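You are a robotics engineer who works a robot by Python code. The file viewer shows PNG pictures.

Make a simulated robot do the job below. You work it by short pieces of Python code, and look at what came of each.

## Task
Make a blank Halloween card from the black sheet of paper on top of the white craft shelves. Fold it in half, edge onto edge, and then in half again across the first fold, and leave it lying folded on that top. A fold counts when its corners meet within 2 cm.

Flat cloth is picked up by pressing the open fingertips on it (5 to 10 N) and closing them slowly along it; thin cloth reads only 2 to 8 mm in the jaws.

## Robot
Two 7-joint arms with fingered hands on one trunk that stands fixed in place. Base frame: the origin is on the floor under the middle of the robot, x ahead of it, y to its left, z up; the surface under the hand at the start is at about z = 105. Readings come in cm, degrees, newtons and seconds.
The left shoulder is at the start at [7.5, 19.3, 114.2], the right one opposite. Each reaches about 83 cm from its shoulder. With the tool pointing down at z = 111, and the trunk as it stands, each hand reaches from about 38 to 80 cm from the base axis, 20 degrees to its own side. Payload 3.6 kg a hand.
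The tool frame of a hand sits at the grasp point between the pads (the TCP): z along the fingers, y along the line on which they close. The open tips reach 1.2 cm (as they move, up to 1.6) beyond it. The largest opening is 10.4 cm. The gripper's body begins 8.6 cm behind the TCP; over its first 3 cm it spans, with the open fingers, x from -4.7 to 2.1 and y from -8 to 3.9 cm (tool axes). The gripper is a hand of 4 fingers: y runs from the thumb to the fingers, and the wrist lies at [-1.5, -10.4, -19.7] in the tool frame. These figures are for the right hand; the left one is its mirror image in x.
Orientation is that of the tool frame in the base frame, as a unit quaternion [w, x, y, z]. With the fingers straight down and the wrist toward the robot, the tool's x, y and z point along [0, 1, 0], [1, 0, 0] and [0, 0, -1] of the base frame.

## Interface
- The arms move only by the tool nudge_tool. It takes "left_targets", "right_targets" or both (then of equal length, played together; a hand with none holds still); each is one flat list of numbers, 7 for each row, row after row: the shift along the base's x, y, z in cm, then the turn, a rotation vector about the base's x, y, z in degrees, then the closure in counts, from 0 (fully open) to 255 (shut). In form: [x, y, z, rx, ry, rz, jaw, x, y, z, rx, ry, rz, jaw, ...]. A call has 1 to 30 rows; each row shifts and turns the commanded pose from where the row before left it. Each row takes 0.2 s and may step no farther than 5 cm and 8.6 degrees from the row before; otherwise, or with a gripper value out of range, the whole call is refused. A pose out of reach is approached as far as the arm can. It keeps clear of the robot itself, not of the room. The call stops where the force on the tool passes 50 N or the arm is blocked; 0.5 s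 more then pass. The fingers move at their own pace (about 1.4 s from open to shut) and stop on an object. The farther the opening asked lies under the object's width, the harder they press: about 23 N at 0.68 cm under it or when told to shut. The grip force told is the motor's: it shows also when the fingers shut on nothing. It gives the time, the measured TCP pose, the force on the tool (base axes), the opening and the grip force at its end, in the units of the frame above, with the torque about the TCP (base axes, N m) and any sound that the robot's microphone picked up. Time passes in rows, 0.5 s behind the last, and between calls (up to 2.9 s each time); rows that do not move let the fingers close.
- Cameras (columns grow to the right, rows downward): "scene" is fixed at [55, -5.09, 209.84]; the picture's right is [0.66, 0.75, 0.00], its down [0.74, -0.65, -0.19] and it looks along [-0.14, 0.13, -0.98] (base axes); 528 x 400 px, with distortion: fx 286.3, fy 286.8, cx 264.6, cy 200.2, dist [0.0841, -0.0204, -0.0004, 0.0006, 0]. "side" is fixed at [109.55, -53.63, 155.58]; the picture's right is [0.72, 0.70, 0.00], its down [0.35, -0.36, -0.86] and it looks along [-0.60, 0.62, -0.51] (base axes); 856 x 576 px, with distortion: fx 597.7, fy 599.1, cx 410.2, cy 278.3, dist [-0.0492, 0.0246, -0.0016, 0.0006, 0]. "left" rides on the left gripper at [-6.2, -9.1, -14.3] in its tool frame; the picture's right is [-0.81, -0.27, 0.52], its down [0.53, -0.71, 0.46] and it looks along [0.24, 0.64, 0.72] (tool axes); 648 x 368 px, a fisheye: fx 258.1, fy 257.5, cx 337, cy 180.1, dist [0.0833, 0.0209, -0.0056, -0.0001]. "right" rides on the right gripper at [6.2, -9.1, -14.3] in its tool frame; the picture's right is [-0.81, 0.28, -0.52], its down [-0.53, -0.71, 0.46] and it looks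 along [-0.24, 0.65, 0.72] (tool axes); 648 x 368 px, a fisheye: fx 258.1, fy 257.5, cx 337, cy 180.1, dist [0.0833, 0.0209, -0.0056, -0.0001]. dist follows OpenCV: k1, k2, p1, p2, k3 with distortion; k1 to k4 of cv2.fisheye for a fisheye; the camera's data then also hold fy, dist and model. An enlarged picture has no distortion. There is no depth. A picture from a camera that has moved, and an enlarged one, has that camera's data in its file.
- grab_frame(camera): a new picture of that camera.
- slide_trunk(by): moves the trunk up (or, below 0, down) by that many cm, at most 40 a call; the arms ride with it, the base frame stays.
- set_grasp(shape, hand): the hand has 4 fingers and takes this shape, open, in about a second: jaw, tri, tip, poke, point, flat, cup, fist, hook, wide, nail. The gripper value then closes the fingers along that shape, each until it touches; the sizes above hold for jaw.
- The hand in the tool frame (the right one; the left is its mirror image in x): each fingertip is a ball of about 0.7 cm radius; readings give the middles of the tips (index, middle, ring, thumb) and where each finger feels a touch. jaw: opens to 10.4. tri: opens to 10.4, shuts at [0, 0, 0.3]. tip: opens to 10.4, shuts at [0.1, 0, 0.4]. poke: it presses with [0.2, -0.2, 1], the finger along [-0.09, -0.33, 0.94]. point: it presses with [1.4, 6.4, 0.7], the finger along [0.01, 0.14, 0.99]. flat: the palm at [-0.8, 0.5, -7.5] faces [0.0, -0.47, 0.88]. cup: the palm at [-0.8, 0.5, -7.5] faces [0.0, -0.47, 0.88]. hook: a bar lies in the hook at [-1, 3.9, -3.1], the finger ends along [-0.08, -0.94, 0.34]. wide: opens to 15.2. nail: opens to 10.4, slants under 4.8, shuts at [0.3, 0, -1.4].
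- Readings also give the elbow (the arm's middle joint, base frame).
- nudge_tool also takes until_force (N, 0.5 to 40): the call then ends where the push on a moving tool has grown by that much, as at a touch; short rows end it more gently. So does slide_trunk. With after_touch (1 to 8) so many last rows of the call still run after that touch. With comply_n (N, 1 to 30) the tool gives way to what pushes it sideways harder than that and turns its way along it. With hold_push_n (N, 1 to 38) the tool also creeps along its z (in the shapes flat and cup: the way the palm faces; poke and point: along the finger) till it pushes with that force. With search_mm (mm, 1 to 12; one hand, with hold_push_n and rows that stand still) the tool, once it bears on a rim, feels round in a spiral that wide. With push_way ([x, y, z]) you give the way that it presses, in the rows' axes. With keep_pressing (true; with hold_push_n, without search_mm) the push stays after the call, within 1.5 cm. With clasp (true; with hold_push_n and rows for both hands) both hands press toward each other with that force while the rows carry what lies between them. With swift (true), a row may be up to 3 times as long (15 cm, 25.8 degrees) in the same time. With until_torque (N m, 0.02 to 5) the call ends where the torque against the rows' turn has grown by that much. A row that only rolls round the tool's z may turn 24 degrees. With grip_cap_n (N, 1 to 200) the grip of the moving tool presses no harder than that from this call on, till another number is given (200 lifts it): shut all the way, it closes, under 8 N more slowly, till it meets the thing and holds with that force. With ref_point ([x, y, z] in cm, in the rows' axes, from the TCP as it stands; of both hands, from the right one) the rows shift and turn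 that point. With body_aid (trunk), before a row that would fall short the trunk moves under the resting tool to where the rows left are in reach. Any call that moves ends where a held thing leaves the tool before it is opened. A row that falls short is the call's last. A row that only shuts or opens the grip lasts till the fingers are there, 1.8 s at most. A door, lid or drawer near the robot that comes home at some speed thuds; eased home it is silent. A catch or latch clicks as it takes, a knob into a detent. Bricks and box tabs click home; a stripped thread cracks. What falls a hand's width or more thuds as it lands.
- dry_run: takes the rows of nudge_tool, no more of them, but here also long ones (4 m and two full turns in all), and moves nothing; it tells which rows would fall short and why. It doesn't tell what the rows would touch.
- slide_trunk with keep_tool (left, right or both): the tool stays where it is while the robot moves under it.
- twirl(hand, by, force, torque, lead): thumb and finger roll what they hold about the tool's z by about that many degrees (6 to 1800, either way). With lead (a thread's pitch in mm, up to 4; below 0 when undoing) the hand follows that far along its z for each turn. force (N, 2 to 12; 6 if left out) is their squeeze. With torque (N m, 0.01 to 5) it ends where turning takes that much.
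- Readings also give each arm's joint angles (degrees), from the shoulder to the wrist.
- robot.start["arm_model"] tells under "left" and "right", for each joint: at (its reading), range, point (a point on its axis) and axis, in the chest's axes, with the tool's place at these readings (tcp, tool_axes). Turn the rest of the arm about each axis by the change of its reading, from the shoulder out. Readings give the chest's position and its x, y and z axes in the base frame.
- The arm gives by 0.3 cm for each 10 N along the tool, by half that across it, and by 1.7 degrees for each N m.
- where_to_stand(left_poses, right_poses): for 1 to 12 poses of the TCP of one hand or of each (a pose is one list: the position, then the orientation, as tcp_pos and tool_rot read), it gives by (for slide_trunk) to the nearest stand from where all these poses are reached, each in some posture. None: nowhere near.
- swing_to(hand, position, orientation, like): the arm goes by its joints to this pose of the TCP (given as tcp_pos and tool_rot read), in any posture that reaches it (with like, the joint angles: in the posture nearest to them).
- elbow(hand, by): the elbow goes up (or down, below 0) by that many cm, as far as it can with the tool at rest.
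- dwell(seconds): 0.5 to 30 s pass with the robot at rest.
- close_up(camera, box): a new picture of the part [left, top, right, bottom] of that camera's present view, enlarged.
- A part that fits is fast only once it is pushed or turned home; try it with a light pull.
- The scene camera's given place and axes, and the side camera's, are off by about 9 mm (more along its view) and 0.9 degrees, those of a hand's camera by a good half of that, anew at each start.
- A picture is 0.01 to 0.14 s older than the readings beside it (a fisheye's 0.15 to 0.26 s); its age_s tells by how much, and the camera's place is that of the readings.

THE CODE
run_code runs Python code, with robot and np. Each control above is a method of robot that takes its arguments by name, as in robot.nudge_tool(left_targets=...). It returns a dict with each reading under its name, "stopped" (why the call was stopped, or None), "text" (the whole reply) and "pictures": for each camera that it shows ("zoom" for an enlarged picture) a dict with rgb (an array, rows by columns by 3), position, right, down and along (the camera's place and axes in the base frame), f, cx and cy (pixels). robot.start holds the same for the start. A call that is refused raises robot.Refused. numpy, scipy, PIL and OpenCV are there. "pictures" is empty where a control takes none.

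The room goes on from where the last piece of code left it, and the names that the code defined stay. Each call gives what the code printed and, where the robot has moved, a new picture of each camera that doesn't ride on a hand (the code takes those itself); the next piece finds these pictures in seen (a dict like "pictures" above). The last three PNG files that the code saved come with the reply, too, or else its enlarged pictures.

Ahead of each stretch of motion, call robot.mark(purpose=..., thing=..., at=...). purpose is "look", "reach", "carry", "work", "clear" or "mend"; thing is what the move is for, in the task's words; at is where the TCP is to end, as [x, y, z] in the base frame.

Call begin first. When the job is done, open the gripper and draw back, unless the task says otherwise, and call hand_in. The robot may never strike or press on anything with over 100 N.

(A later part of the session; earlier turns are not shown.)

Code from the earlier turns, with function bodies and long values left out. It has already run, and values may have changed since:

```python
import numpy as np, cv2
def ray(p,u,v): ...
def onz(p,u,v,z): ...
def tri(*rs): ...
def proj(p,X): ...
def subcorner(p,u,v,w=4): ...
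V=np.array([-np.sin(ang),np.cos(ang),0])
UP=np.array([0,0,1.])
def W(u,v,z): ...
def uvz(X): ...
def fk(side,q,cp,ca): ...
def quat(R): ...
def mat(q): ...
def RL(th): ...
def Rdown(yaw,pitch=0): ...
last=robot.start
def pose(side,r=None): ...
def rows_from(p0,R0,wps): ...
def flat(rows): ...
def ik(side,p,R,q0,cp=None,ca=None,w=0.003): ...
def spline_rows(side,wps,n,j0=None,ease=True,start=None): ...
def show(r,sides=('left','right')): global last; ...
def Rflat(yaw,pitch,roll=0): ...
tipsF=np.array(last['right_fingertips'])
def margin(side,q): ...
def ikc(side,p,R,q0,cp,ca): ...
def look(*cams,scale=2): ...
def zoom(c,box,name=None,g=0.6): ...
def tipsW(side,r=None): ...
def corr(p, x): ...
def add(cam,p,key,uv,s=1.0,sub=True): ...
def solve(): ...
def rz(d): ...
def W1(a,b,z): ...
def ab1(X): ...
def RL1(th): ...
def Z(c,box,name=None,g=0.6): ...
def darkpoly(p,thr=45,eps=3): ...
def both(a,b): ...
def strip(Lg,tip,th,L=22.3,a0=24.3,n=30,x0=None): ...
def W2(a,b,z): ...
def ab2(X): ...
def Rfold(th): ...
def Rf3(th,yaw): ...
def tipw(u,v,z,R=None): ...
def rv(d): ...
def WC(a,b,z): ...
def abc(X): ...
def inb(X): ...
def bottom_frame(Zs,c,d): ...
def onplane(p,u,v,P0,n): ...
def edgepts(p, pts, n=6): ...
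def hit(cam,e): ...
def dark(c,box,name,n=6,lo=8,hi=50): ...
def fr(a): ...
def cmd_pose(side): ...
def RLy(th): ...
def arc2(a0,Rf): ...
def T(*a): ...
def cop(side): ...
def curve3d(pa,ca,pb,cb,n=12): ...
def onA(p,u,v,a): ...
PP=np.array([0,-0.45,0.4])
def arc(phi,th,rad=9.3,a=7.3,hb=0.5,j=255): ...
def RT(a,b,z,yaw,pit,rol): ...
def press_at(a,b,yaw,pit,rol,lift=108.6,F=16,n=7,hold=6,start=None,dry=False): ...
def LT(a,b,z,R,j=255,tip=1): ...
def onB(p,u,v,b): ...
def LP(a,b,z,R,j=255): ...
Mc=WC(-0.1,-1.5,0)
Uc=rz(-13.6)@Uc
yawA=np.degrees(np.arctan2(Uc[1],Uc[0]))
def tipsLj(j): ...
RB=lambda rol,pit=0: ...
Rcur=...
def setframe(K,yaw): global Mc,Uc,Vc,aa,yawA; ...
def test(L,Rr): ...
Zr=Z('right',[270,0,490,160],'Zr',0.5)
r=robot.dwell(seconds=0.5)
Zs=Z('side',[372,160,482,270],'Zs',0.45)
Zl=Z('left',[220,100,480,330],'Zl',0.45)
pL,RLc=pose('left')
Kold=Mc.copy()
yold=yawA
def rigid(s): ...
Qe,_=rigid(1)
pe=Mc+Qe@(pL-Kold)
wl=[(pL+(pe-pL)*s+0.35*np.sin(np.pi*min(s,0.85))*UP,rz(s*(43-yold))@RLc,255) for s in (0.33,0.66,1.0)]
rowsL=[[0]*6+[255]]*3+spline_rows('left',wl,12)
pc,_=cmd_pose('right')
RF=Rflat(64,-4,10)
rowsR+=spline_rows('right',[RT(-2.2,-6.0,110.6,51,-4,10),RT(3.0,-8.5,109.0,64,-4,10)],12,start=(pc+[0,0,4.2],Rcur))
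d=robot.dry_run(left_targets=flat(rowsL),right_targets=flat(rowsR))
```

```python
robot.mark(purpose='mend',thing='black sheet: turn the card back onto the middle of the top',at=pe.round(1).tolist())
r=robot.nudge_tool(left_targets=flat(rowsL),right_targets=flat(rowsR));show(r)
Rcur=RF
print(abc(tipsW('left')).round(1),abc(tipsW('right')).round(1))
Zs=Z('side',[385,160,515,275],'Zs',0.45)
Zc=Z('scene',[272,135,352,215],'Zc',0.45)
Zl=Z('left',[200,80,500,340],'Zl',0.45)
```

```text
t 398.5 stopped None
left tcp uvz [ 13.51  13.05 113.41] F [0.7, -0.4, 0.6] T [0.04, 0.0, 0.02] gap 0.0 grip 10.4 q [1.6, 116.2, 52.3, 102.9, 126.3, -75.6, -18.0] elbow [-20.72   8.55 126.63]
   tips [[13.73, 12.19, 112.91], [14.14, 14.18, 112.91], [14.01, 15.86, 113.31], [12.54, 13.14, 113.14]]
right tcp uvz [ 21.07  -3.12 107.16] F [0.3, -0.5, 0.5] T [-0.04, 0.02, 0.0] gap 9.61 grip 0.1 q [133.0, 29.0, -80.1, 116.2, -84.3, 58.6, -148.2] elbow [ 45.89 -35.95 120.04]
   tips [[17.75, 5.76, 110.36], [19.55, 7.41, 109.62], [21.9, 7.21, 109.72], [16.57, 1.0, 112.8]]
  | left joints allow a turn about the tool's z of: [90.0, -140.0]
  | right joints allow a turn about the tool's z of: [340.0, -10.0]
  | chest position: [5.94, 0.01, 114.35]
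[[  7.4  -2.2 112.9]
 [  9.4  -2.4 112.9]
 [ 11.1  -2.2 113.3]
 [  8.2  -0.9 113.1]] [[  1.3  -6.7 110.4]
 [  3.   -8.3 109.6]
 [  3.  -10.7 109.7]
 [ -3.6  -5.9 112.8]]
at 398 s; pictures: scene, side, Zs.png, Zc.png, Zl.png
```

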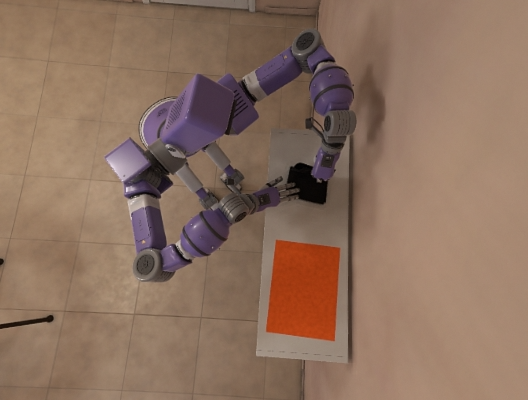

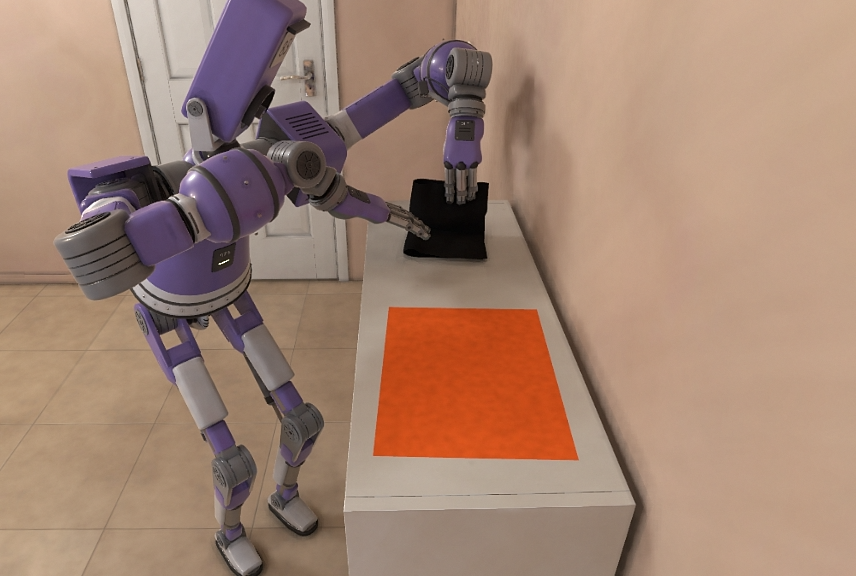

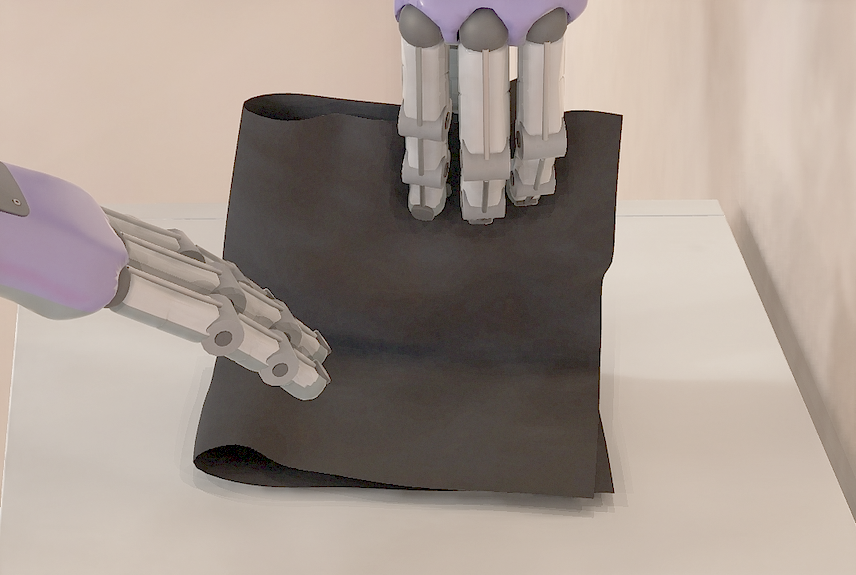

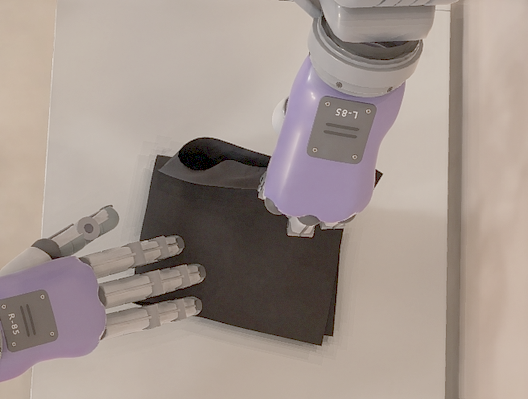

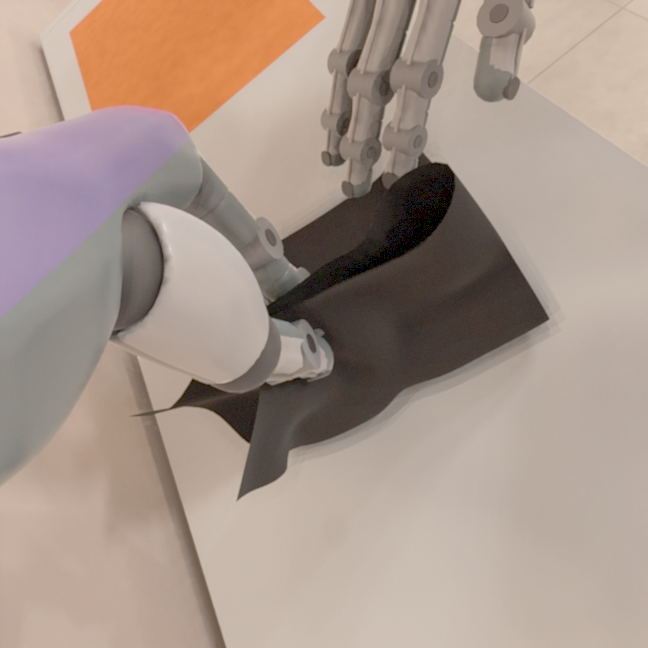

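```python
print('K',T((Zc,157,155),(Zl,549,320)),abc(onz(Zc,157,155,105.3)),abc(onz(Zl,549,320,105.3)))
print('A',T((Zs,593,498),(Zc,321,345)),'D',T((Zs,614,492),(Zc,334,336)))
print('M1',T((Zs,194,461),(Zl,423,153)),abc(onz(Zs,194,461,106)))
print('M2',T((Zs,244,102),(Zl,445,163)))
print('B',T((Zs,622,114),(Zl,130,415)),'C',T((Zs,513,80),(Zl,238,499)))
print('hinge end outer',abc(onz(Zc,382,173,105.5)))
Zr=Z('right',[230,0,520,220],'Zr',0.45)
```

```text
K ([-0.3, 1.2, 105.8], [0.08, 0.08]) [ -0.18   1.28 105.3 ] [ -0.44   1.1  105.3 ]
A ([12.9, -12.0, 105.7], [0.01, 0.01]) D ([13.7, -11.2, 105.5], [0.06, 0.06])
M1 ([-1.3, -9.9, 106.0], [0.08, 0.08]) [ -1.19  -9.91 106.  ]
M2 ([0.4, -2.1, 116.6], [0.12, 0.12])
B ([14.2, -1.9, 116.0], [0.01, 0.01]) C ([10.9, 2.6, 115.8], [0.29, 0.29])
hinge end outer [ 16.59   1.51 105.5 ]
at 398 s; pictures: Zr.png
```

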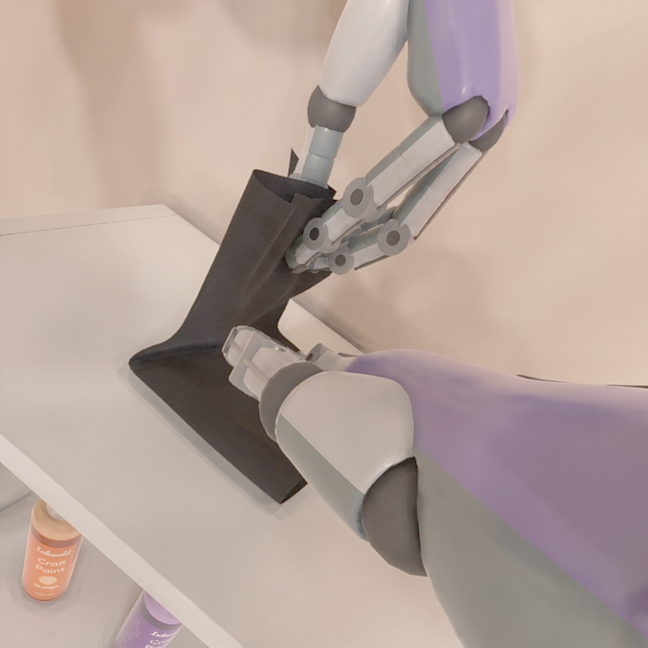

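```python
setframe(WC(-0.3,1.15,0),37)
pL,RLc=pose('left');print('pinch',abc(pL+RLc@PP),abc(tipsW('right')).round(1))
RF=Rflat(59,-4,9)
wR=[RT(3.3,-7.85,107.6,60,-4,9),RT(3.4,-7.7,105.9,59,-4,9)]
print(abc(tipsF@RF.T+wR[-1][0]).round(2))
rowsR=spline_rows('right',wR,6)
d=robot.dry_run(right_targets=flat(rowsR));print(d['text'][:200])
robot.mark(purpose='mend',thing='black sheet: pin the base near its free edge',at=wR[-1][0].round(1).tolist())
r=robot.nudge_tool(right_targets=flat(rowsR),until_force=12);show(r,('right',))
r=robot.nudge_tool(right_targets=[0,0,0,0,0,0,0]*5,hold_push_n=16,push_way=[0,0,-1],keep_pressing=True);show(r)
Rcur=RF
print(abc(tipsW('right')).round(1),abc(cop('right')))
Zs=Z('side',[385,160,515,275],'Zs',0.45)
Zc=Z('scene',[272,135,352,215],'Zc',0.45)
Zl=Z('left',[200,80,500,340],'Zl',0.45)
```

```text
pinch [  8.78  -1.64 113.08] [[  2.4  -7.6 110.4]
 [  4.3  -9.1 109.6]
 [  4.5 -11.4 109.7]
 [ -2.5  -7.3 112.8]]
[[  1.56  -6.08 106.64]
 [  3.4   -7.7  105.9 ]
 [  3.24  -9.98 105.85]
 [ -3.75  -4.62 109.03]]
every row is in reach
right fingertips at the last pose, as now bent (base frame): [[41.7, 18.9, 106.8], [44.1, 18.6, 106.0], [45.5, 16.8, 106.1], [37.4, 16.6, 109.3]]
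t 400.8 stopped None
right tcp uvz [ 18.59  -3.58 103.62] F [-0.5, 0.1, -0.5] T [0.01, -0.02, -0.02] gap 9.61 grip 0.1 q [132.2, 26.9, -84.3, 123.3, -97.0, 57.1, -132.2] elbow [ 45.8  -34.86 119.4 ]
   tips [[15.99, 5.54, 106.8], [17.92, 7.03, 106.08], [20.25, 6.63, 106.2], [14.39, 0.89, 109.22]]
  | right joints allow a turn about the tool's z of: [340.0, -20.0]
  | chest position: [5.94, 0.01, 114.35]
t 402.2 stopped None
left tcp uvz [ 13.43  12.9  113.48] F [0.8, 1.0, 0.9] T [0.01, -0.04, -0.02] gap 0.0 grip 10.3 q [1.6, 116.2, 52.2, 102.9, 126.3, -75.6, -18.0] elbow [-20.72   8.55 126.63]
   tips [[13.61, 12.07, 112.93], [14.06, 14.02, 112.98], [13.95, 15.7, 113.38], [12.46, 12.99, 113.21]]
right tcp uvz [ 18.55  -3.4  102.34] F [-0.3, -1.3, 12.7] T [0.92, -0.88, 0.04] gap 9.61 grip 0.0 q [130.2, 27.7, -85.3, 125.4, -102.5, 55.1, -130.3] elbow [ 46.03 -34.99 118.34]
   tips [[16.02, 5.48, 106.11], [17.9, 7.36, 105.6], [20.22, 6.77, 105.63], [14.35, 0.85, 108.12]]
  | left_mean force: [0.5, 0.07, 0.02]
  | right_mean force: [-0.59, -1.03, 7.08]
  | right_still pressing with: 16
  | right joints allow a turn about the tool's z of: [340.0, -20.0]
  | chest position: [5.75, -0.01, 114.54]
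[[  1.8  -6.  106.1]
 [  4.   -7.5 105.6]
 [  3.8  -9.9 105.6]
 [ -3.1  -5.2 108.1]] [  3.18  -8.61 105.05]
at 402 s; pictures: scene, side, Zs.png, Zc.png, Zl.png
```

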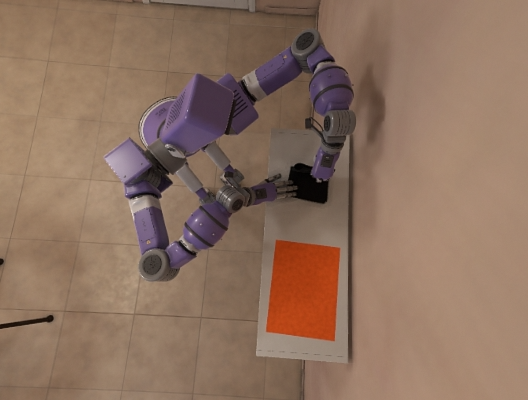

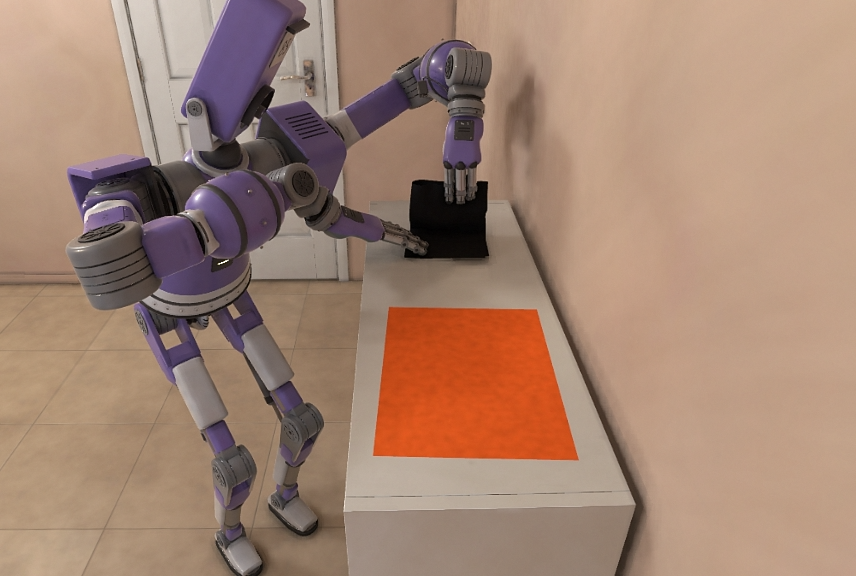

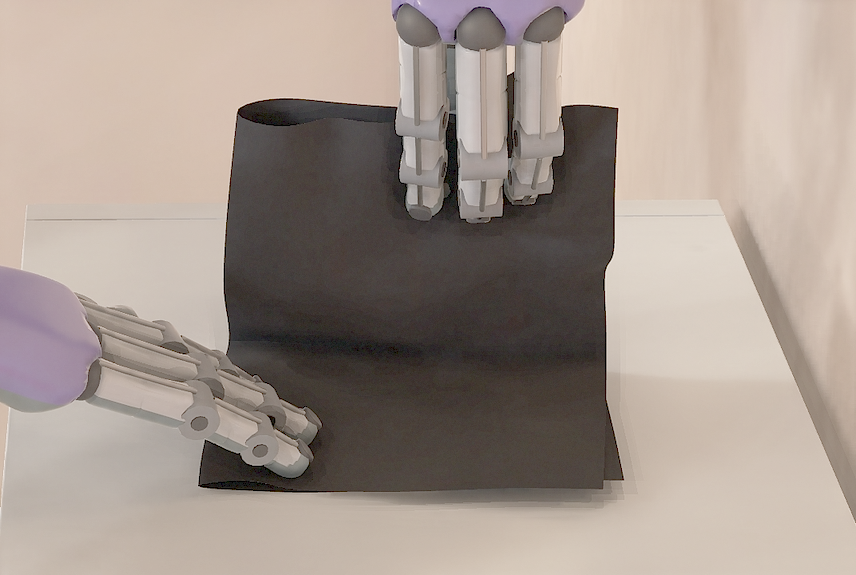

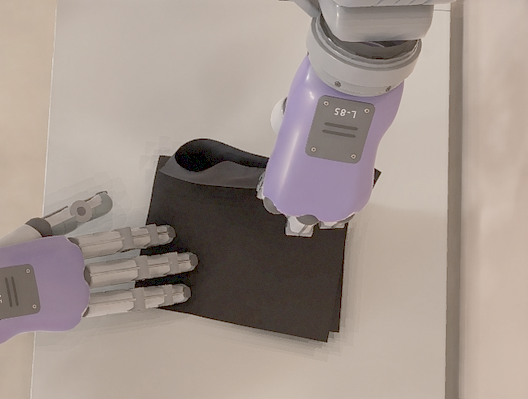

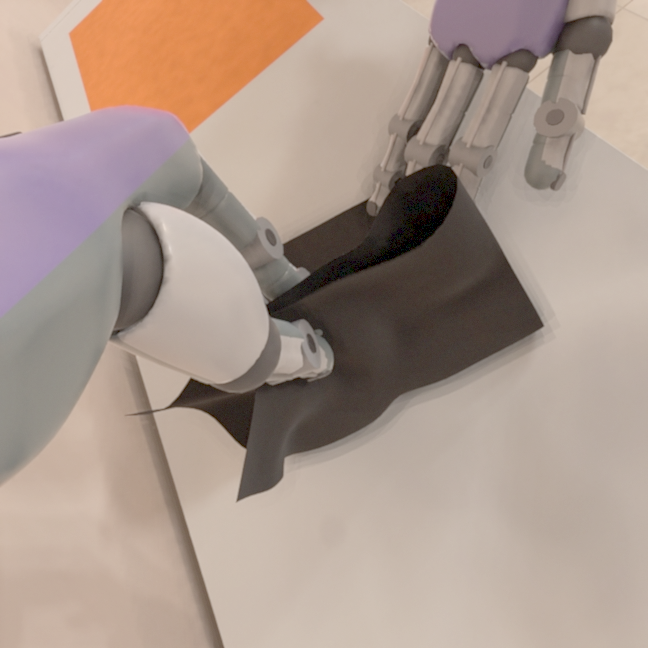

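```python
print('K',T((Zc,159,156),(Zl,543,326)),abc(onz(Zl,543,326,105.3)))
print('A',T((Zs,604,489),(Zc,327,342)),'D',T((Zs,623,480),(Zc,339,332)),'M1',abc(onz(Zs,199,487,105.25)))
AP=8.75
wl=[LP(AP,-4.2,112.0,RLy(112)),LP(AP,-6.3,110.1,RLy(127)),LP(AP,-6.7,108.9,RLy(135)),LP(AP,-5.4,108.1,RLy(135))]
rows=spline_rows('left',wl,14)
d=robot.dry_run(left_targets=flat(rows));print(d['text'][:300])
if d['text'].startswith('every'):
    robot.mark(purpose='work',thing='black sheet: second fold',at=wl[-1][0].round(1).tolist())
    r=robot.nudge_tool(left_targets=flat(rows),until_force=10);show(r)
    print(abc(tipsW('left')).round(1),abc(tipsW('right')).round(1),abc(cop('right')))
    Zs=Z('side',[385,165,515,275],'Zs',0.45)
    Zr=Z('right',[230,0,480,190],'Zr',0.45)
    Zl=Z('left',[200,80,520,360],'Zl',0.45)
```

```text
K ([0.2, 0.1, 105.3], [0.02, 0.02]) [  0.22   0.13 105.3 ]
A ([14.8, -11.4, 105.9], [0.0, 0.0]) D ([15.5, -10.5, 105.9], [0.04, 0.04]) M1 [  0.51 -11.63 105.25]
every row is in reach
left fingertips at the last pose, as now bent (base frame): [[46.6, 22.6, 107.4], [48.3, 23.8, 107.3], [49.5, 24.7, 108.0], [46.7, 23.7, 108.4]]
t 406.4 stopped None
left tcp uvz [ 17.43  12.24 108.12] F [1.4, -1.4, 1.4] T [0.0, 0.08, 0.04] gap 0.0 grip 10.1 q [-19.2, 144.5, 56.8, 86.6, 120.6, -94.0, -12.1] elbow [ -4.19   9.21 129.94]
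   tips [[17.21, 11.47, 107.5], [17.67, 13.39, 107.37], [17.91, 15.05, 108.0], [16.5, 12.34, 108.5]]
right tcp uvz [ 18.48  -3.2  102.59] F [0.0, -0.1, 17.2] T [1.25, -1.12, 0.03] gap 9.61 grip 0.1 q [129.5, 28.1, -85.4, 125.9, -104.2, 54.2, -130.0] elbow [ 45.82 -35.19 118.41]
   tips [[15.79, 5.6, 106.4], [17.67, 7.16, 105.74], [20.08, 6.72, 105.62], [14.26, 0.88, 108.47]]
  | right_still pressing with: 16
  | left joints allow a turn about the tool's z of: [40.0, -60.0]
  | chest position: [5.79, 0.03, 114.74]
[[  7.9  -6.1 107.5]
 [  9.9  -6.2 107.4]
 [ 11.5  -6.1 108. ]
 [  8.6  -5.2 108.5]] [[  1.9  -5.7 106.4]
 [  3.7  -7.3 105.7]
 [  3.7  -9.7 105.6]
 [ -3.1  -5.1 108.5]] [  3.26  -8.06 105.05]
at 407 s; pictures: scene, side, Zs.png, Zr.png, Zl.png
```

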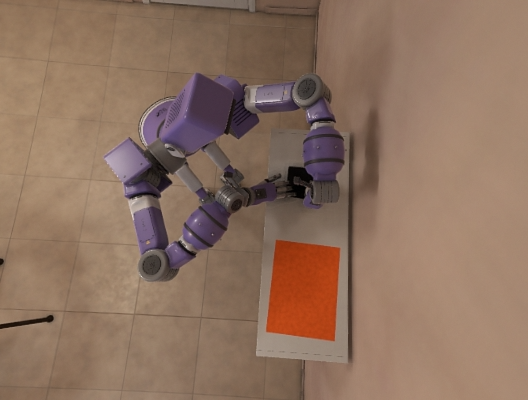

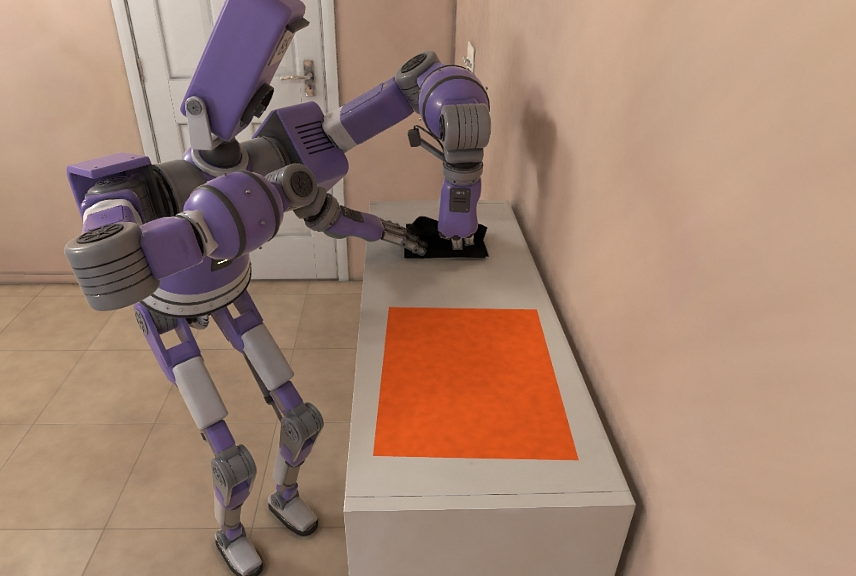

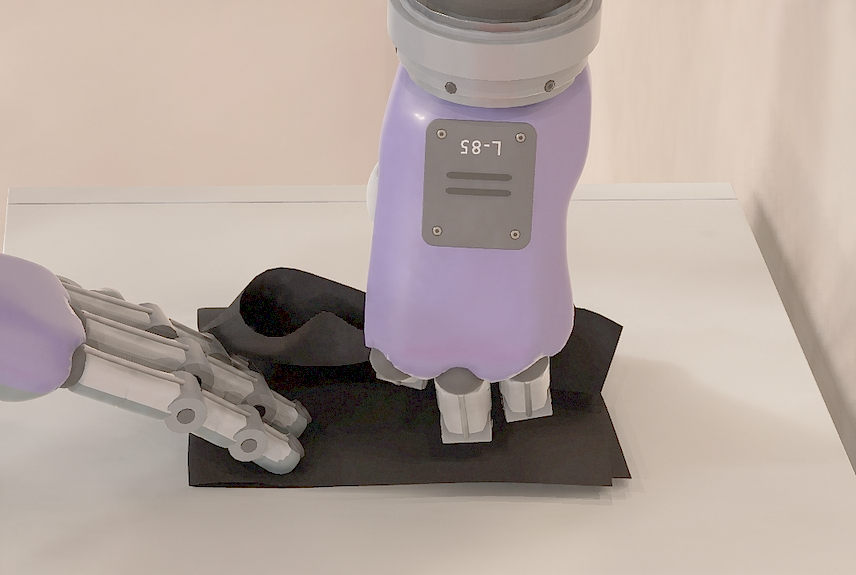

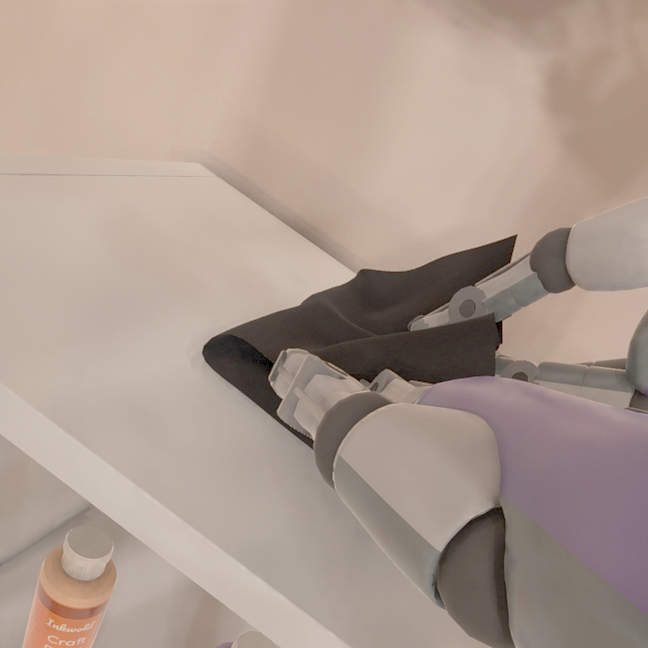

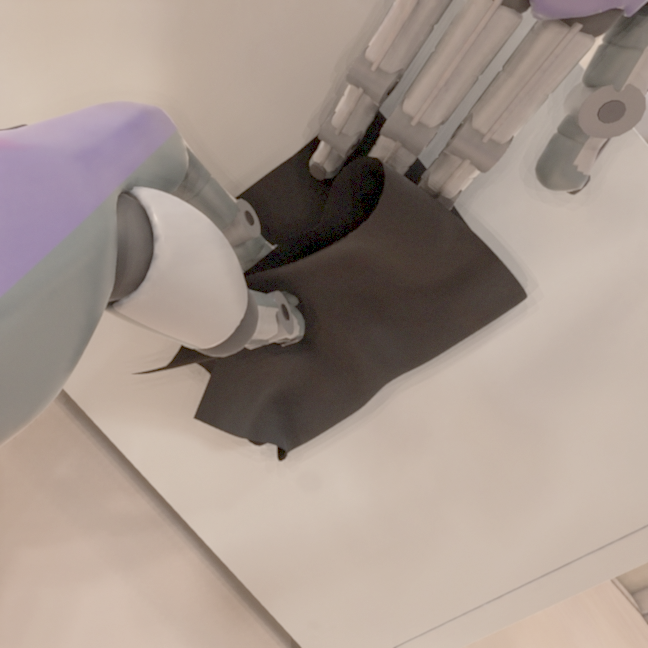

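```python
print('K',T((Zs,197,308),(Zl,527,296),(Zr,203,350)))
print('A',abc(onz(Zs,612,486,105.8)),'D',abc(onz(Zs,631,478,105.8)),'M1',abc(onz(Zs,189,486,105.25)))
print('C',T((Zl,194,418),(Zr,517,235)))
print('B',T((Zl,133,374),(Zs,622,326)))
print('Mtop',T((Zs,278,268),(Zl,384,170)))
print('hinge end',abc(onz(Zl,281,460,105.3)),abc(onz(Zl,281,460,106.3)), 'mid',abc(onz(Zl,385,385,105.6)))
Zl2=Z('left',[250,180,430,330],'Zl2',0.4)
Zr2=Z('right',[295,70,435,160],'Zr2',0.4)
Zs2=Z('side',[455,210,505,270],'Zs2',0.4)
```

```text
K ([-0.7, -0.2, 106.1], [0.31, 0.08, 0.33])
A [ 14.83 -11.2  105.8 ] D [ 15.47 -10.55 105.8 ] M1 [  0.55 -11.85 105.25]
C ([11.0, -5.5, 113.3], [0.09, 0.09])
B ([14.9, -6.9, 109.7], [0.03, 0.03])
Mtop ([2.5, -8.7, 112.1], [0.71, 0.71])
hinge end [ 13.99   2.25 105.3 ] [ 13.4    1.62 106.3 ] mid [  6.78   0.9  105.6 ]
at 407 s; pictures: Zl2.png, Zr2.png, Zs2.png
```

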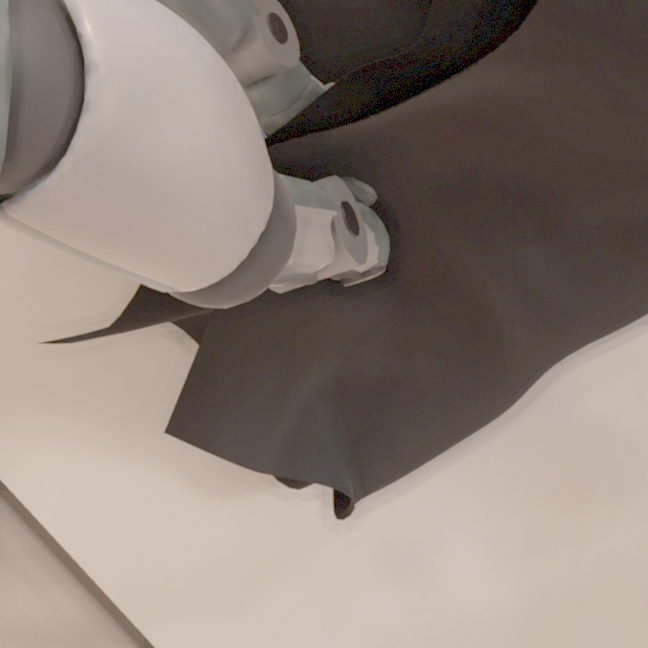

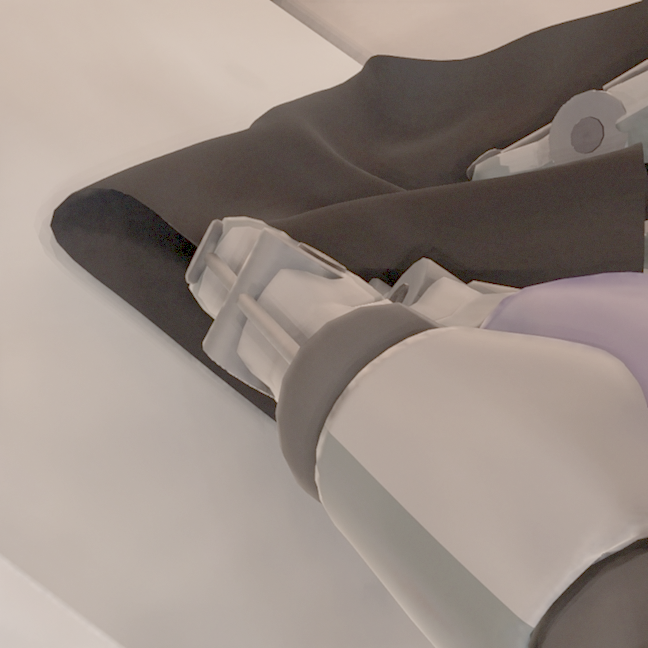

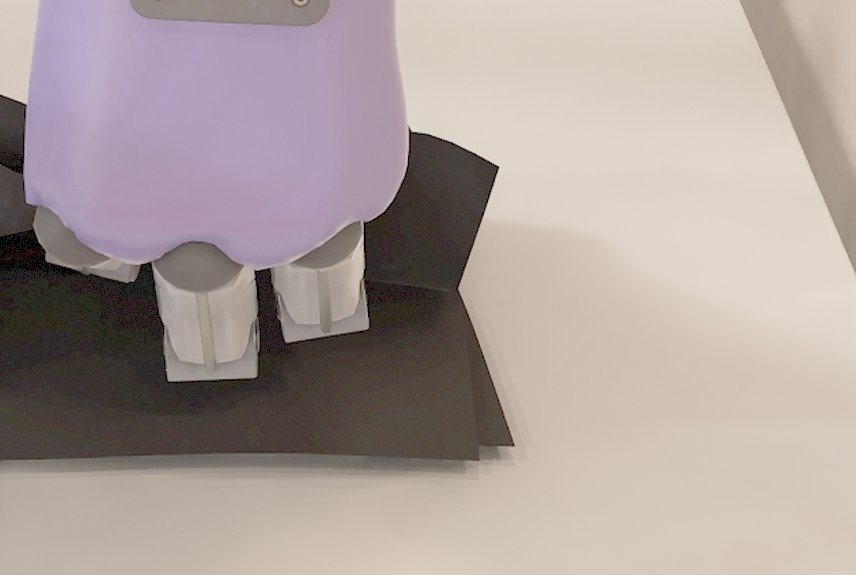

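```python
setframe(WC(-0.2,-0.3,0),41)
pL,RLc=pose('left');print('pinch',abc(pL+RLc@PP))
wl=[LP(8.5,-5.3,107.55,rz(-1)@RLy(135))]
rows=spline_rows('left',wl,4)
d=robot.dry_run(left_targets=flat(rows));print(d['text'][:100])
robot.mark(purpose='work',thing='black sheet: hold flap and base together',at=wl[-1][0].round(1).tolist())
r=robot.nudge_tool(left_targets=flat(rows),until_force=10);show(r,('left',))
r=robot.nudge_tool(left_targets=[0,0,0,0,0,0,255]*6,hold_push_n=16,push_way=[0,0,-1],keep_pressing=True);show(r)
pL,RLc=pose('left');print('pinch',abc(pL+RLc@PP))
print(abc(tipsW('left')).round(1),abc(tipsW('right')).round(1),abc(cop('left')))
Zs=Z('side',[385,190,515,275],'Zs',0.45)
Zr=Z('right',[280,50,460,170],'Zr',0.45)
Zl=Z('left',[230,120,480,340],'Zl',0.45)
```

```text
pinch [  8.5   -5.85 108.16]
every row is in reach
left fingertips at the last pose, as now bent (base frame): [[46.3, 23.0, 106.
t 407.7 stopped None
left tcp uvz [ 16.86  12.34 107.54] F [0.7, -1.3, 0.6] T [0.01, 0.01, 0.07] gap 0.0 grip 9.3 q [-19.1, 143.2, 56.0, 88.0, 120.4, -93.0, -9.9] elbow [ -5.24   9.37 129.86]
   tips [[16.67, 11.57, 106.92], [17.05, 13.51, 106.79], [17.22, 15.17, 107.42], [15.92, 12.41, 107.91]]
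  | right_still pressing with: 16
  | right_touch: [-, -, [-3.39, 9.65, -1.62], -]
  | left joints allow a turn about the tool's z of: [40.0, -70.0]
  | chest position: [5.8, 0.04, 114.74]
t 409.1 stopped None
left tcp uvz [ 16.97  12.18 106.56] F [2.1, -3.3, 12.9] T [-0.07, -0.22, 0.04] gap 0.0 grip 9.9 q [-19.7, 142.9, 55.7, 89.0, 119.6, -91.4, -9.4] elbow [ -5.13   9.67 129.25]
   tips [[16.79, 11.41, 105.93], [16.97, 13.26, 105.98], [17.34, 15.0, 106.46], [16.03, 12.24, 106.92]]
right tcp uvz [ 18.49  -3.5  102.49] F [0.7, 0.4, 14.8] T [1.12, -1.01, 0.03] gap 9.61 grip 0.0 q [129.5, 28.1, -85.5, 125.8, -103.9, 54.4, -130.1] elbow [ 45.82 -35.19 118.41]
   tips [[15.82, 5.33, 106.24], [17.73, 6.89, 105.62], [20.22, 6.49, 105.54], [14.29, 0.64, 108.35]]
  | left_mean force: [1.14, -2.61, 7.23]
  | left_still pressing with: 16
  | left_touch: [-, [1.15, 2.21, 0.0], -, -]
  | right_mean force: [0.5, 1.48, 15.35]
  | right_still pressing with: 16
  | left joints allow a turn about the tool's z of: [40.0, -70.0]
  | chest position: [5.74, -0.01, 114.75]
pinch [  8.36  -5.4  106.59]
[[  7.6  -5.9 105.9]
 [  9.4  -5.9 106. ]
 [ 11.2  -6.1 106.5]
 [  8.3  -5.1 106.9]] [[  1.4  -5.6 106.2]
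 [  3.2  -7.3 105.6]
 [  3.1  -9.9 105.5]
 [ -3.4  -4.6 108.4]] [  9.35  -7.08 105.05]
at 409 s; pictures: scene, side, Zs.png, Zr.png, Zl.png
```

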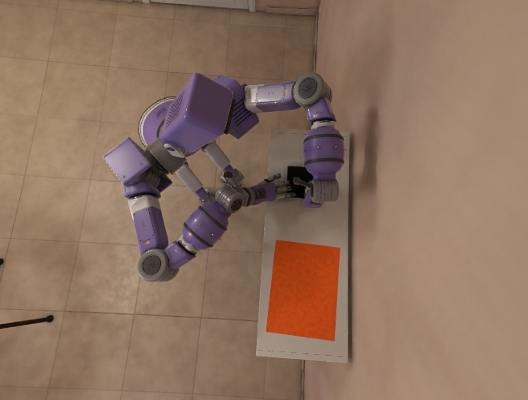

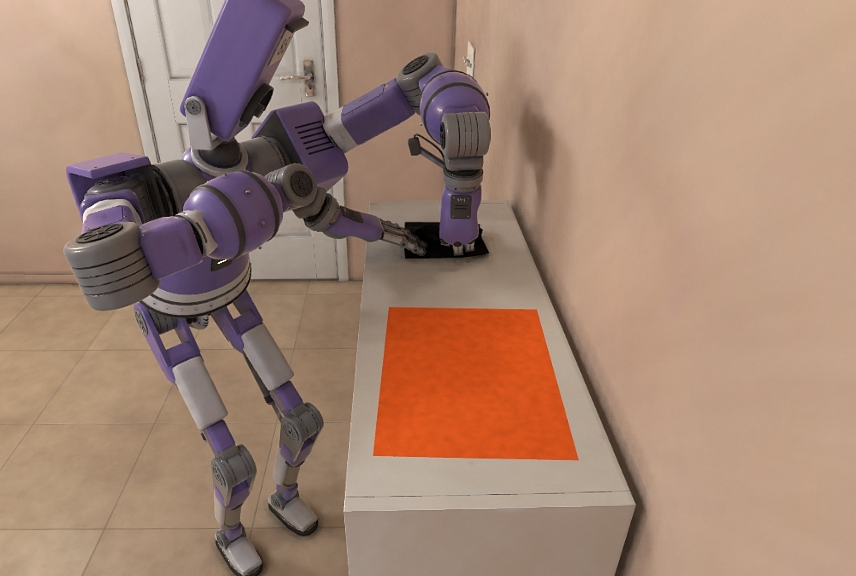

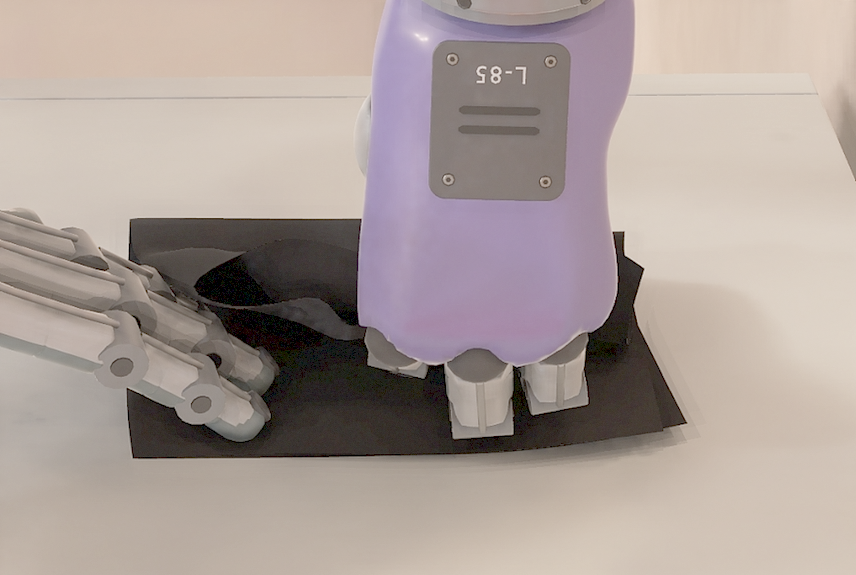

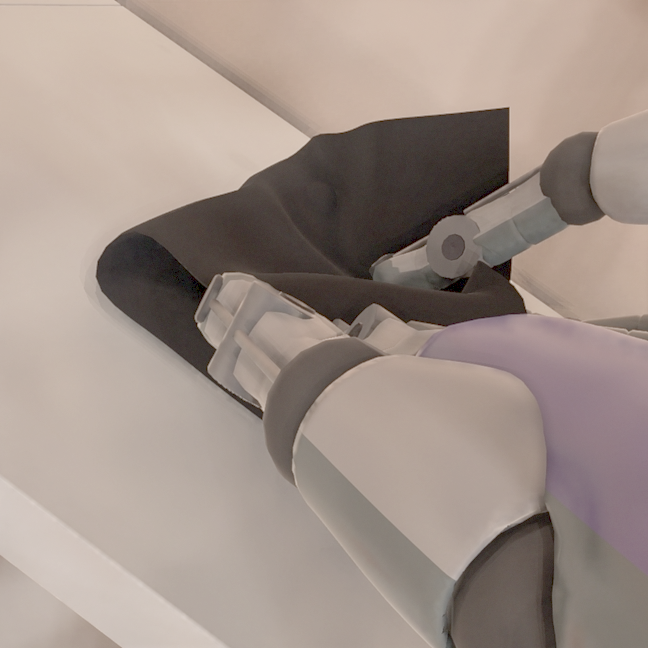

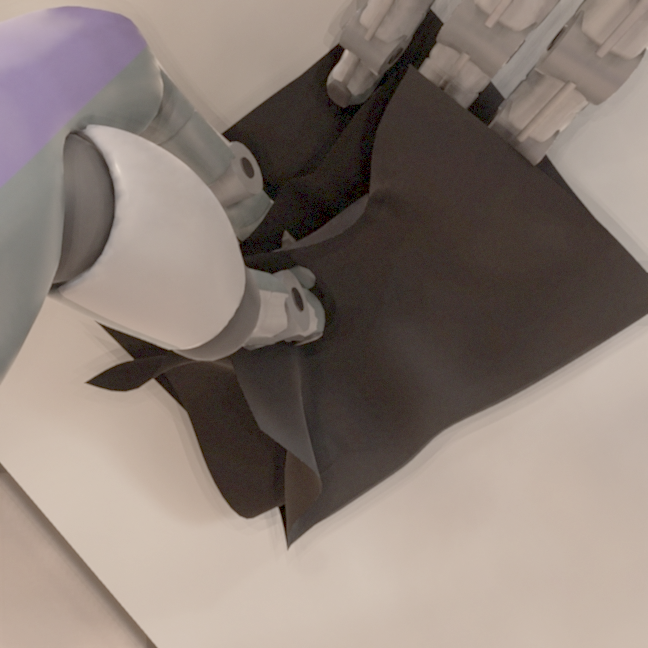

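```python
print(curve3d(Zr,[(310,138),(345,133),(375,121),(440,114),(510,108)],Zl,[(289,548),(310,505),(322,480),(300,455),(262,430),(243,395),(232,362),(225,340)],6).round(1))
print('hinge end',abc(onz(Zl,289,548,105.2)),'inner loop',abc(onz(Zl,247,517,106.5)))
print('B',T((Zl,86,383),(Zs,644,269)))
print('M2',T((Zl,410,66),(Zs,195,288)),'cusp',T((Zl,372,195),(Zs,248,251),(Zr,480,261)))
Zl2=Z('left',[250,200,400,330],'Zl2',0.4)
Zc=Z('scene',[272,145,352,215],'Zc',0.45)
Zr2=Z('right',[320,50,440,140],'Zr2',0.4)
```

```text
[[ 11.9   0.4 108.    0. ]
 [  9.8  -1.3 109.4   0. ]
 [  9.   -2.4 110.4   0. ]
 [  8.7  -3.4 111.2   0. ]
 [  8.6  -4.3 111.9   0. ]
 [  8.3  -5.3 112.5   0. ]]
hinge end [ 14.45   2.72 105.2 ] inner loop [ 14.18   0.17 106.5 ]
B ([13.9, -7.3, 109.1], [0.06, 0.06])
M2 ([1.6, -9.4, 109.2], [0.1, 0.1]) cusp ([3.5, -7.5, 110.0], [0.37, 0.61, 0.35])
at 409 s; pictures: Zl2.png, Zc.png, Zr2.png
```

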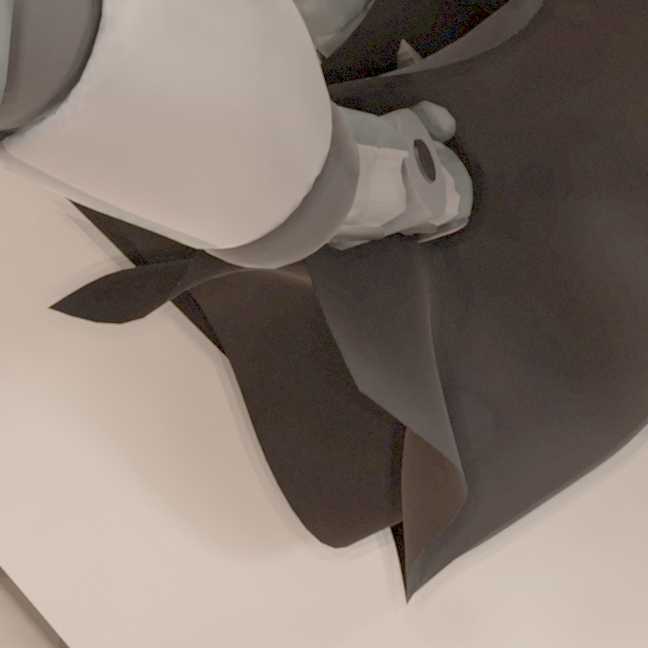

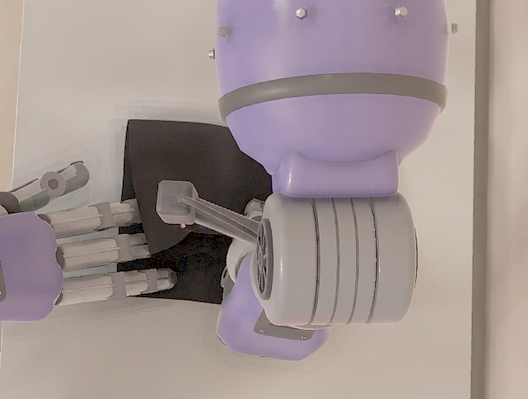

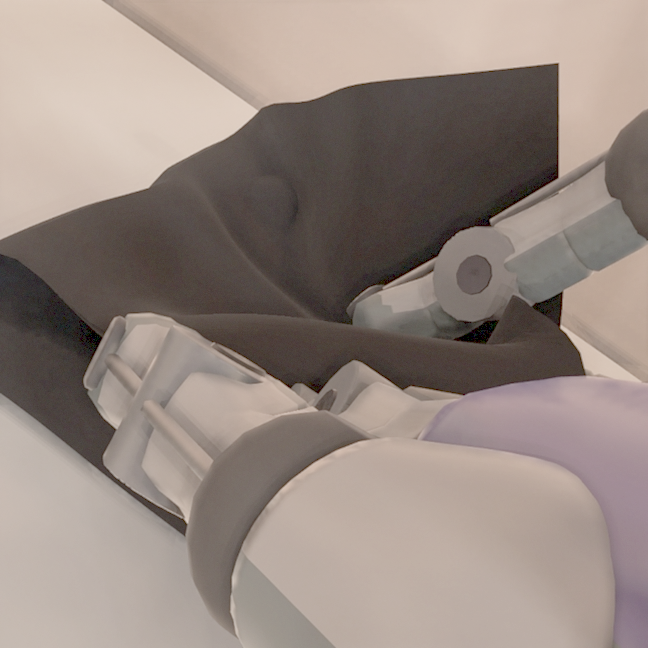

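```python
print('outer hinge end',T((Zl,289,548),(Zs,624,232)))
Zl3=Z('left',[380,150,520,290],'Zl3',0.4)
print('A',abc(onz(Zs,664,429,106.2)),'D',abc(onz(Zs,686,423,105.9)),'M1',abc(onz(Zs,133,457,105.25)))
print('K',T((Zs,130,219),(Zr,98,268),(Zc,128,120)))
for q in [(650,310),(560,367),(440,430),(400,470),(330,520)]: print(q,abc(onz(Zl,*q,105.8)).round(1))
for q in [(130,219),(250,219),(360,219)]: print(q,abc(onz(Zs,*q,107)).round(1))
Zs2=Z('side',[455,210,505,270],'Zs2',0.4)
```

```text
outer hinge end ([14.1, 2.4, 105.7], [0.03, 0.03])
A [ 14.37 -11.18 106.2 ] D [ 15.04 -10.24 105.9 ] M1 [  0.1  -11.67 105.25]
K ([-0.7, -0.1, 106.5], [0.38, 0.42, 0.06])
(650, 310) [ -0.4   0.6 105.8]
(560, 367) [  2.7   0.9 105.8]
(440, 430) [  6.9   1.  105.8]
(400, 470) [  8.9   1.6 105.8]
(330, 520) [ 12.1   2.  105.8]
(130, 219) [ -0.6  -0.3 107. ]
(250, 219) [  2.9  -0.1 107. ]
(360, 219) [  6.2   0.  107. ]
at 409 s; pictures: Zl3.png, Zs2.png
```

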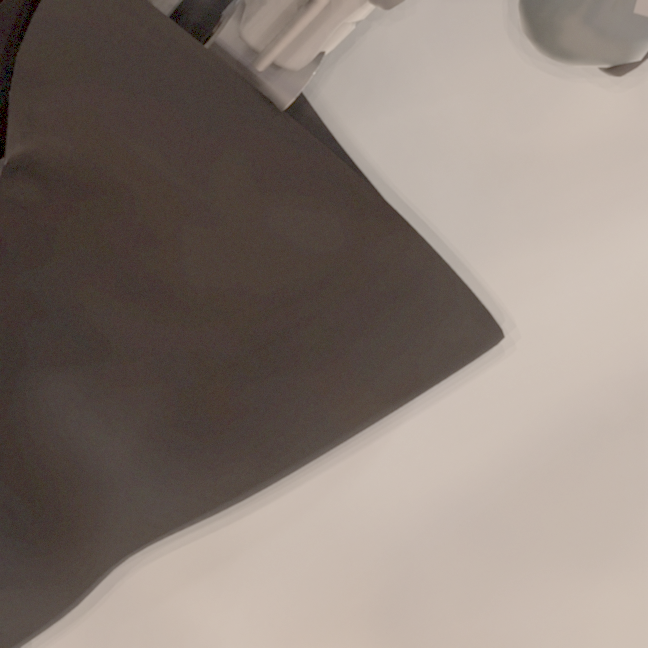

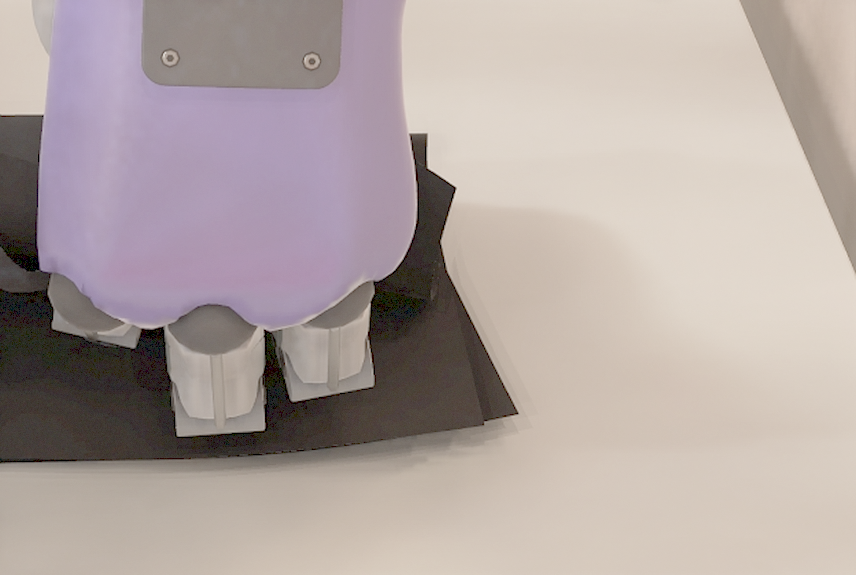

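```python
pc,_=cmd_pose('right');pr,_=pose('right');print(pc-pr)
p1=pr+[0,0,0.75]
yaw,pit,rol=45,-8,-3
wps=[(p1-4.8*Uc+0.5*UP,Rcur,0),RT(-2.6,-3.8,110.0,53,-6,3),RT(2.5,-0.4,110.6,48,-7,-1),RT(7.0,-0.3,109.5,yaw,pit,rol),RT(10.2,-0.3,108.7,yaw,pit,rol)]
rows=rows_from(pc,Rcur,[(0.5*(pc+p1),Rcur,0),(p1,Rcur,0)])+spline_rows('right',wps,20,start=(p1,Rcur))
d=robot.dry_run(right_targets=flat(rows));print(d['text'][:400])
print(abc(tipsF@wps[-1][1].T+wps[-1][0]).round(1))
```

```text
[ 0.19  0.06 -1.36]
every row is in reach
right fingertips at the last pose, as now bent (base frame): [[42.1, 29.5, 109.6], [44.4, 28.7, 109.4], [45.4, 26.5, 109.8], [37.0, 28.5, 111.1]]
[[  8.9   1.9 108.9]
 [ 10.2  -0.3 108.7]
 [  9.3  -2.4 109. ]
 [  4.2   5.3 110.2]]
at 409 s; pictures: scene, side
```

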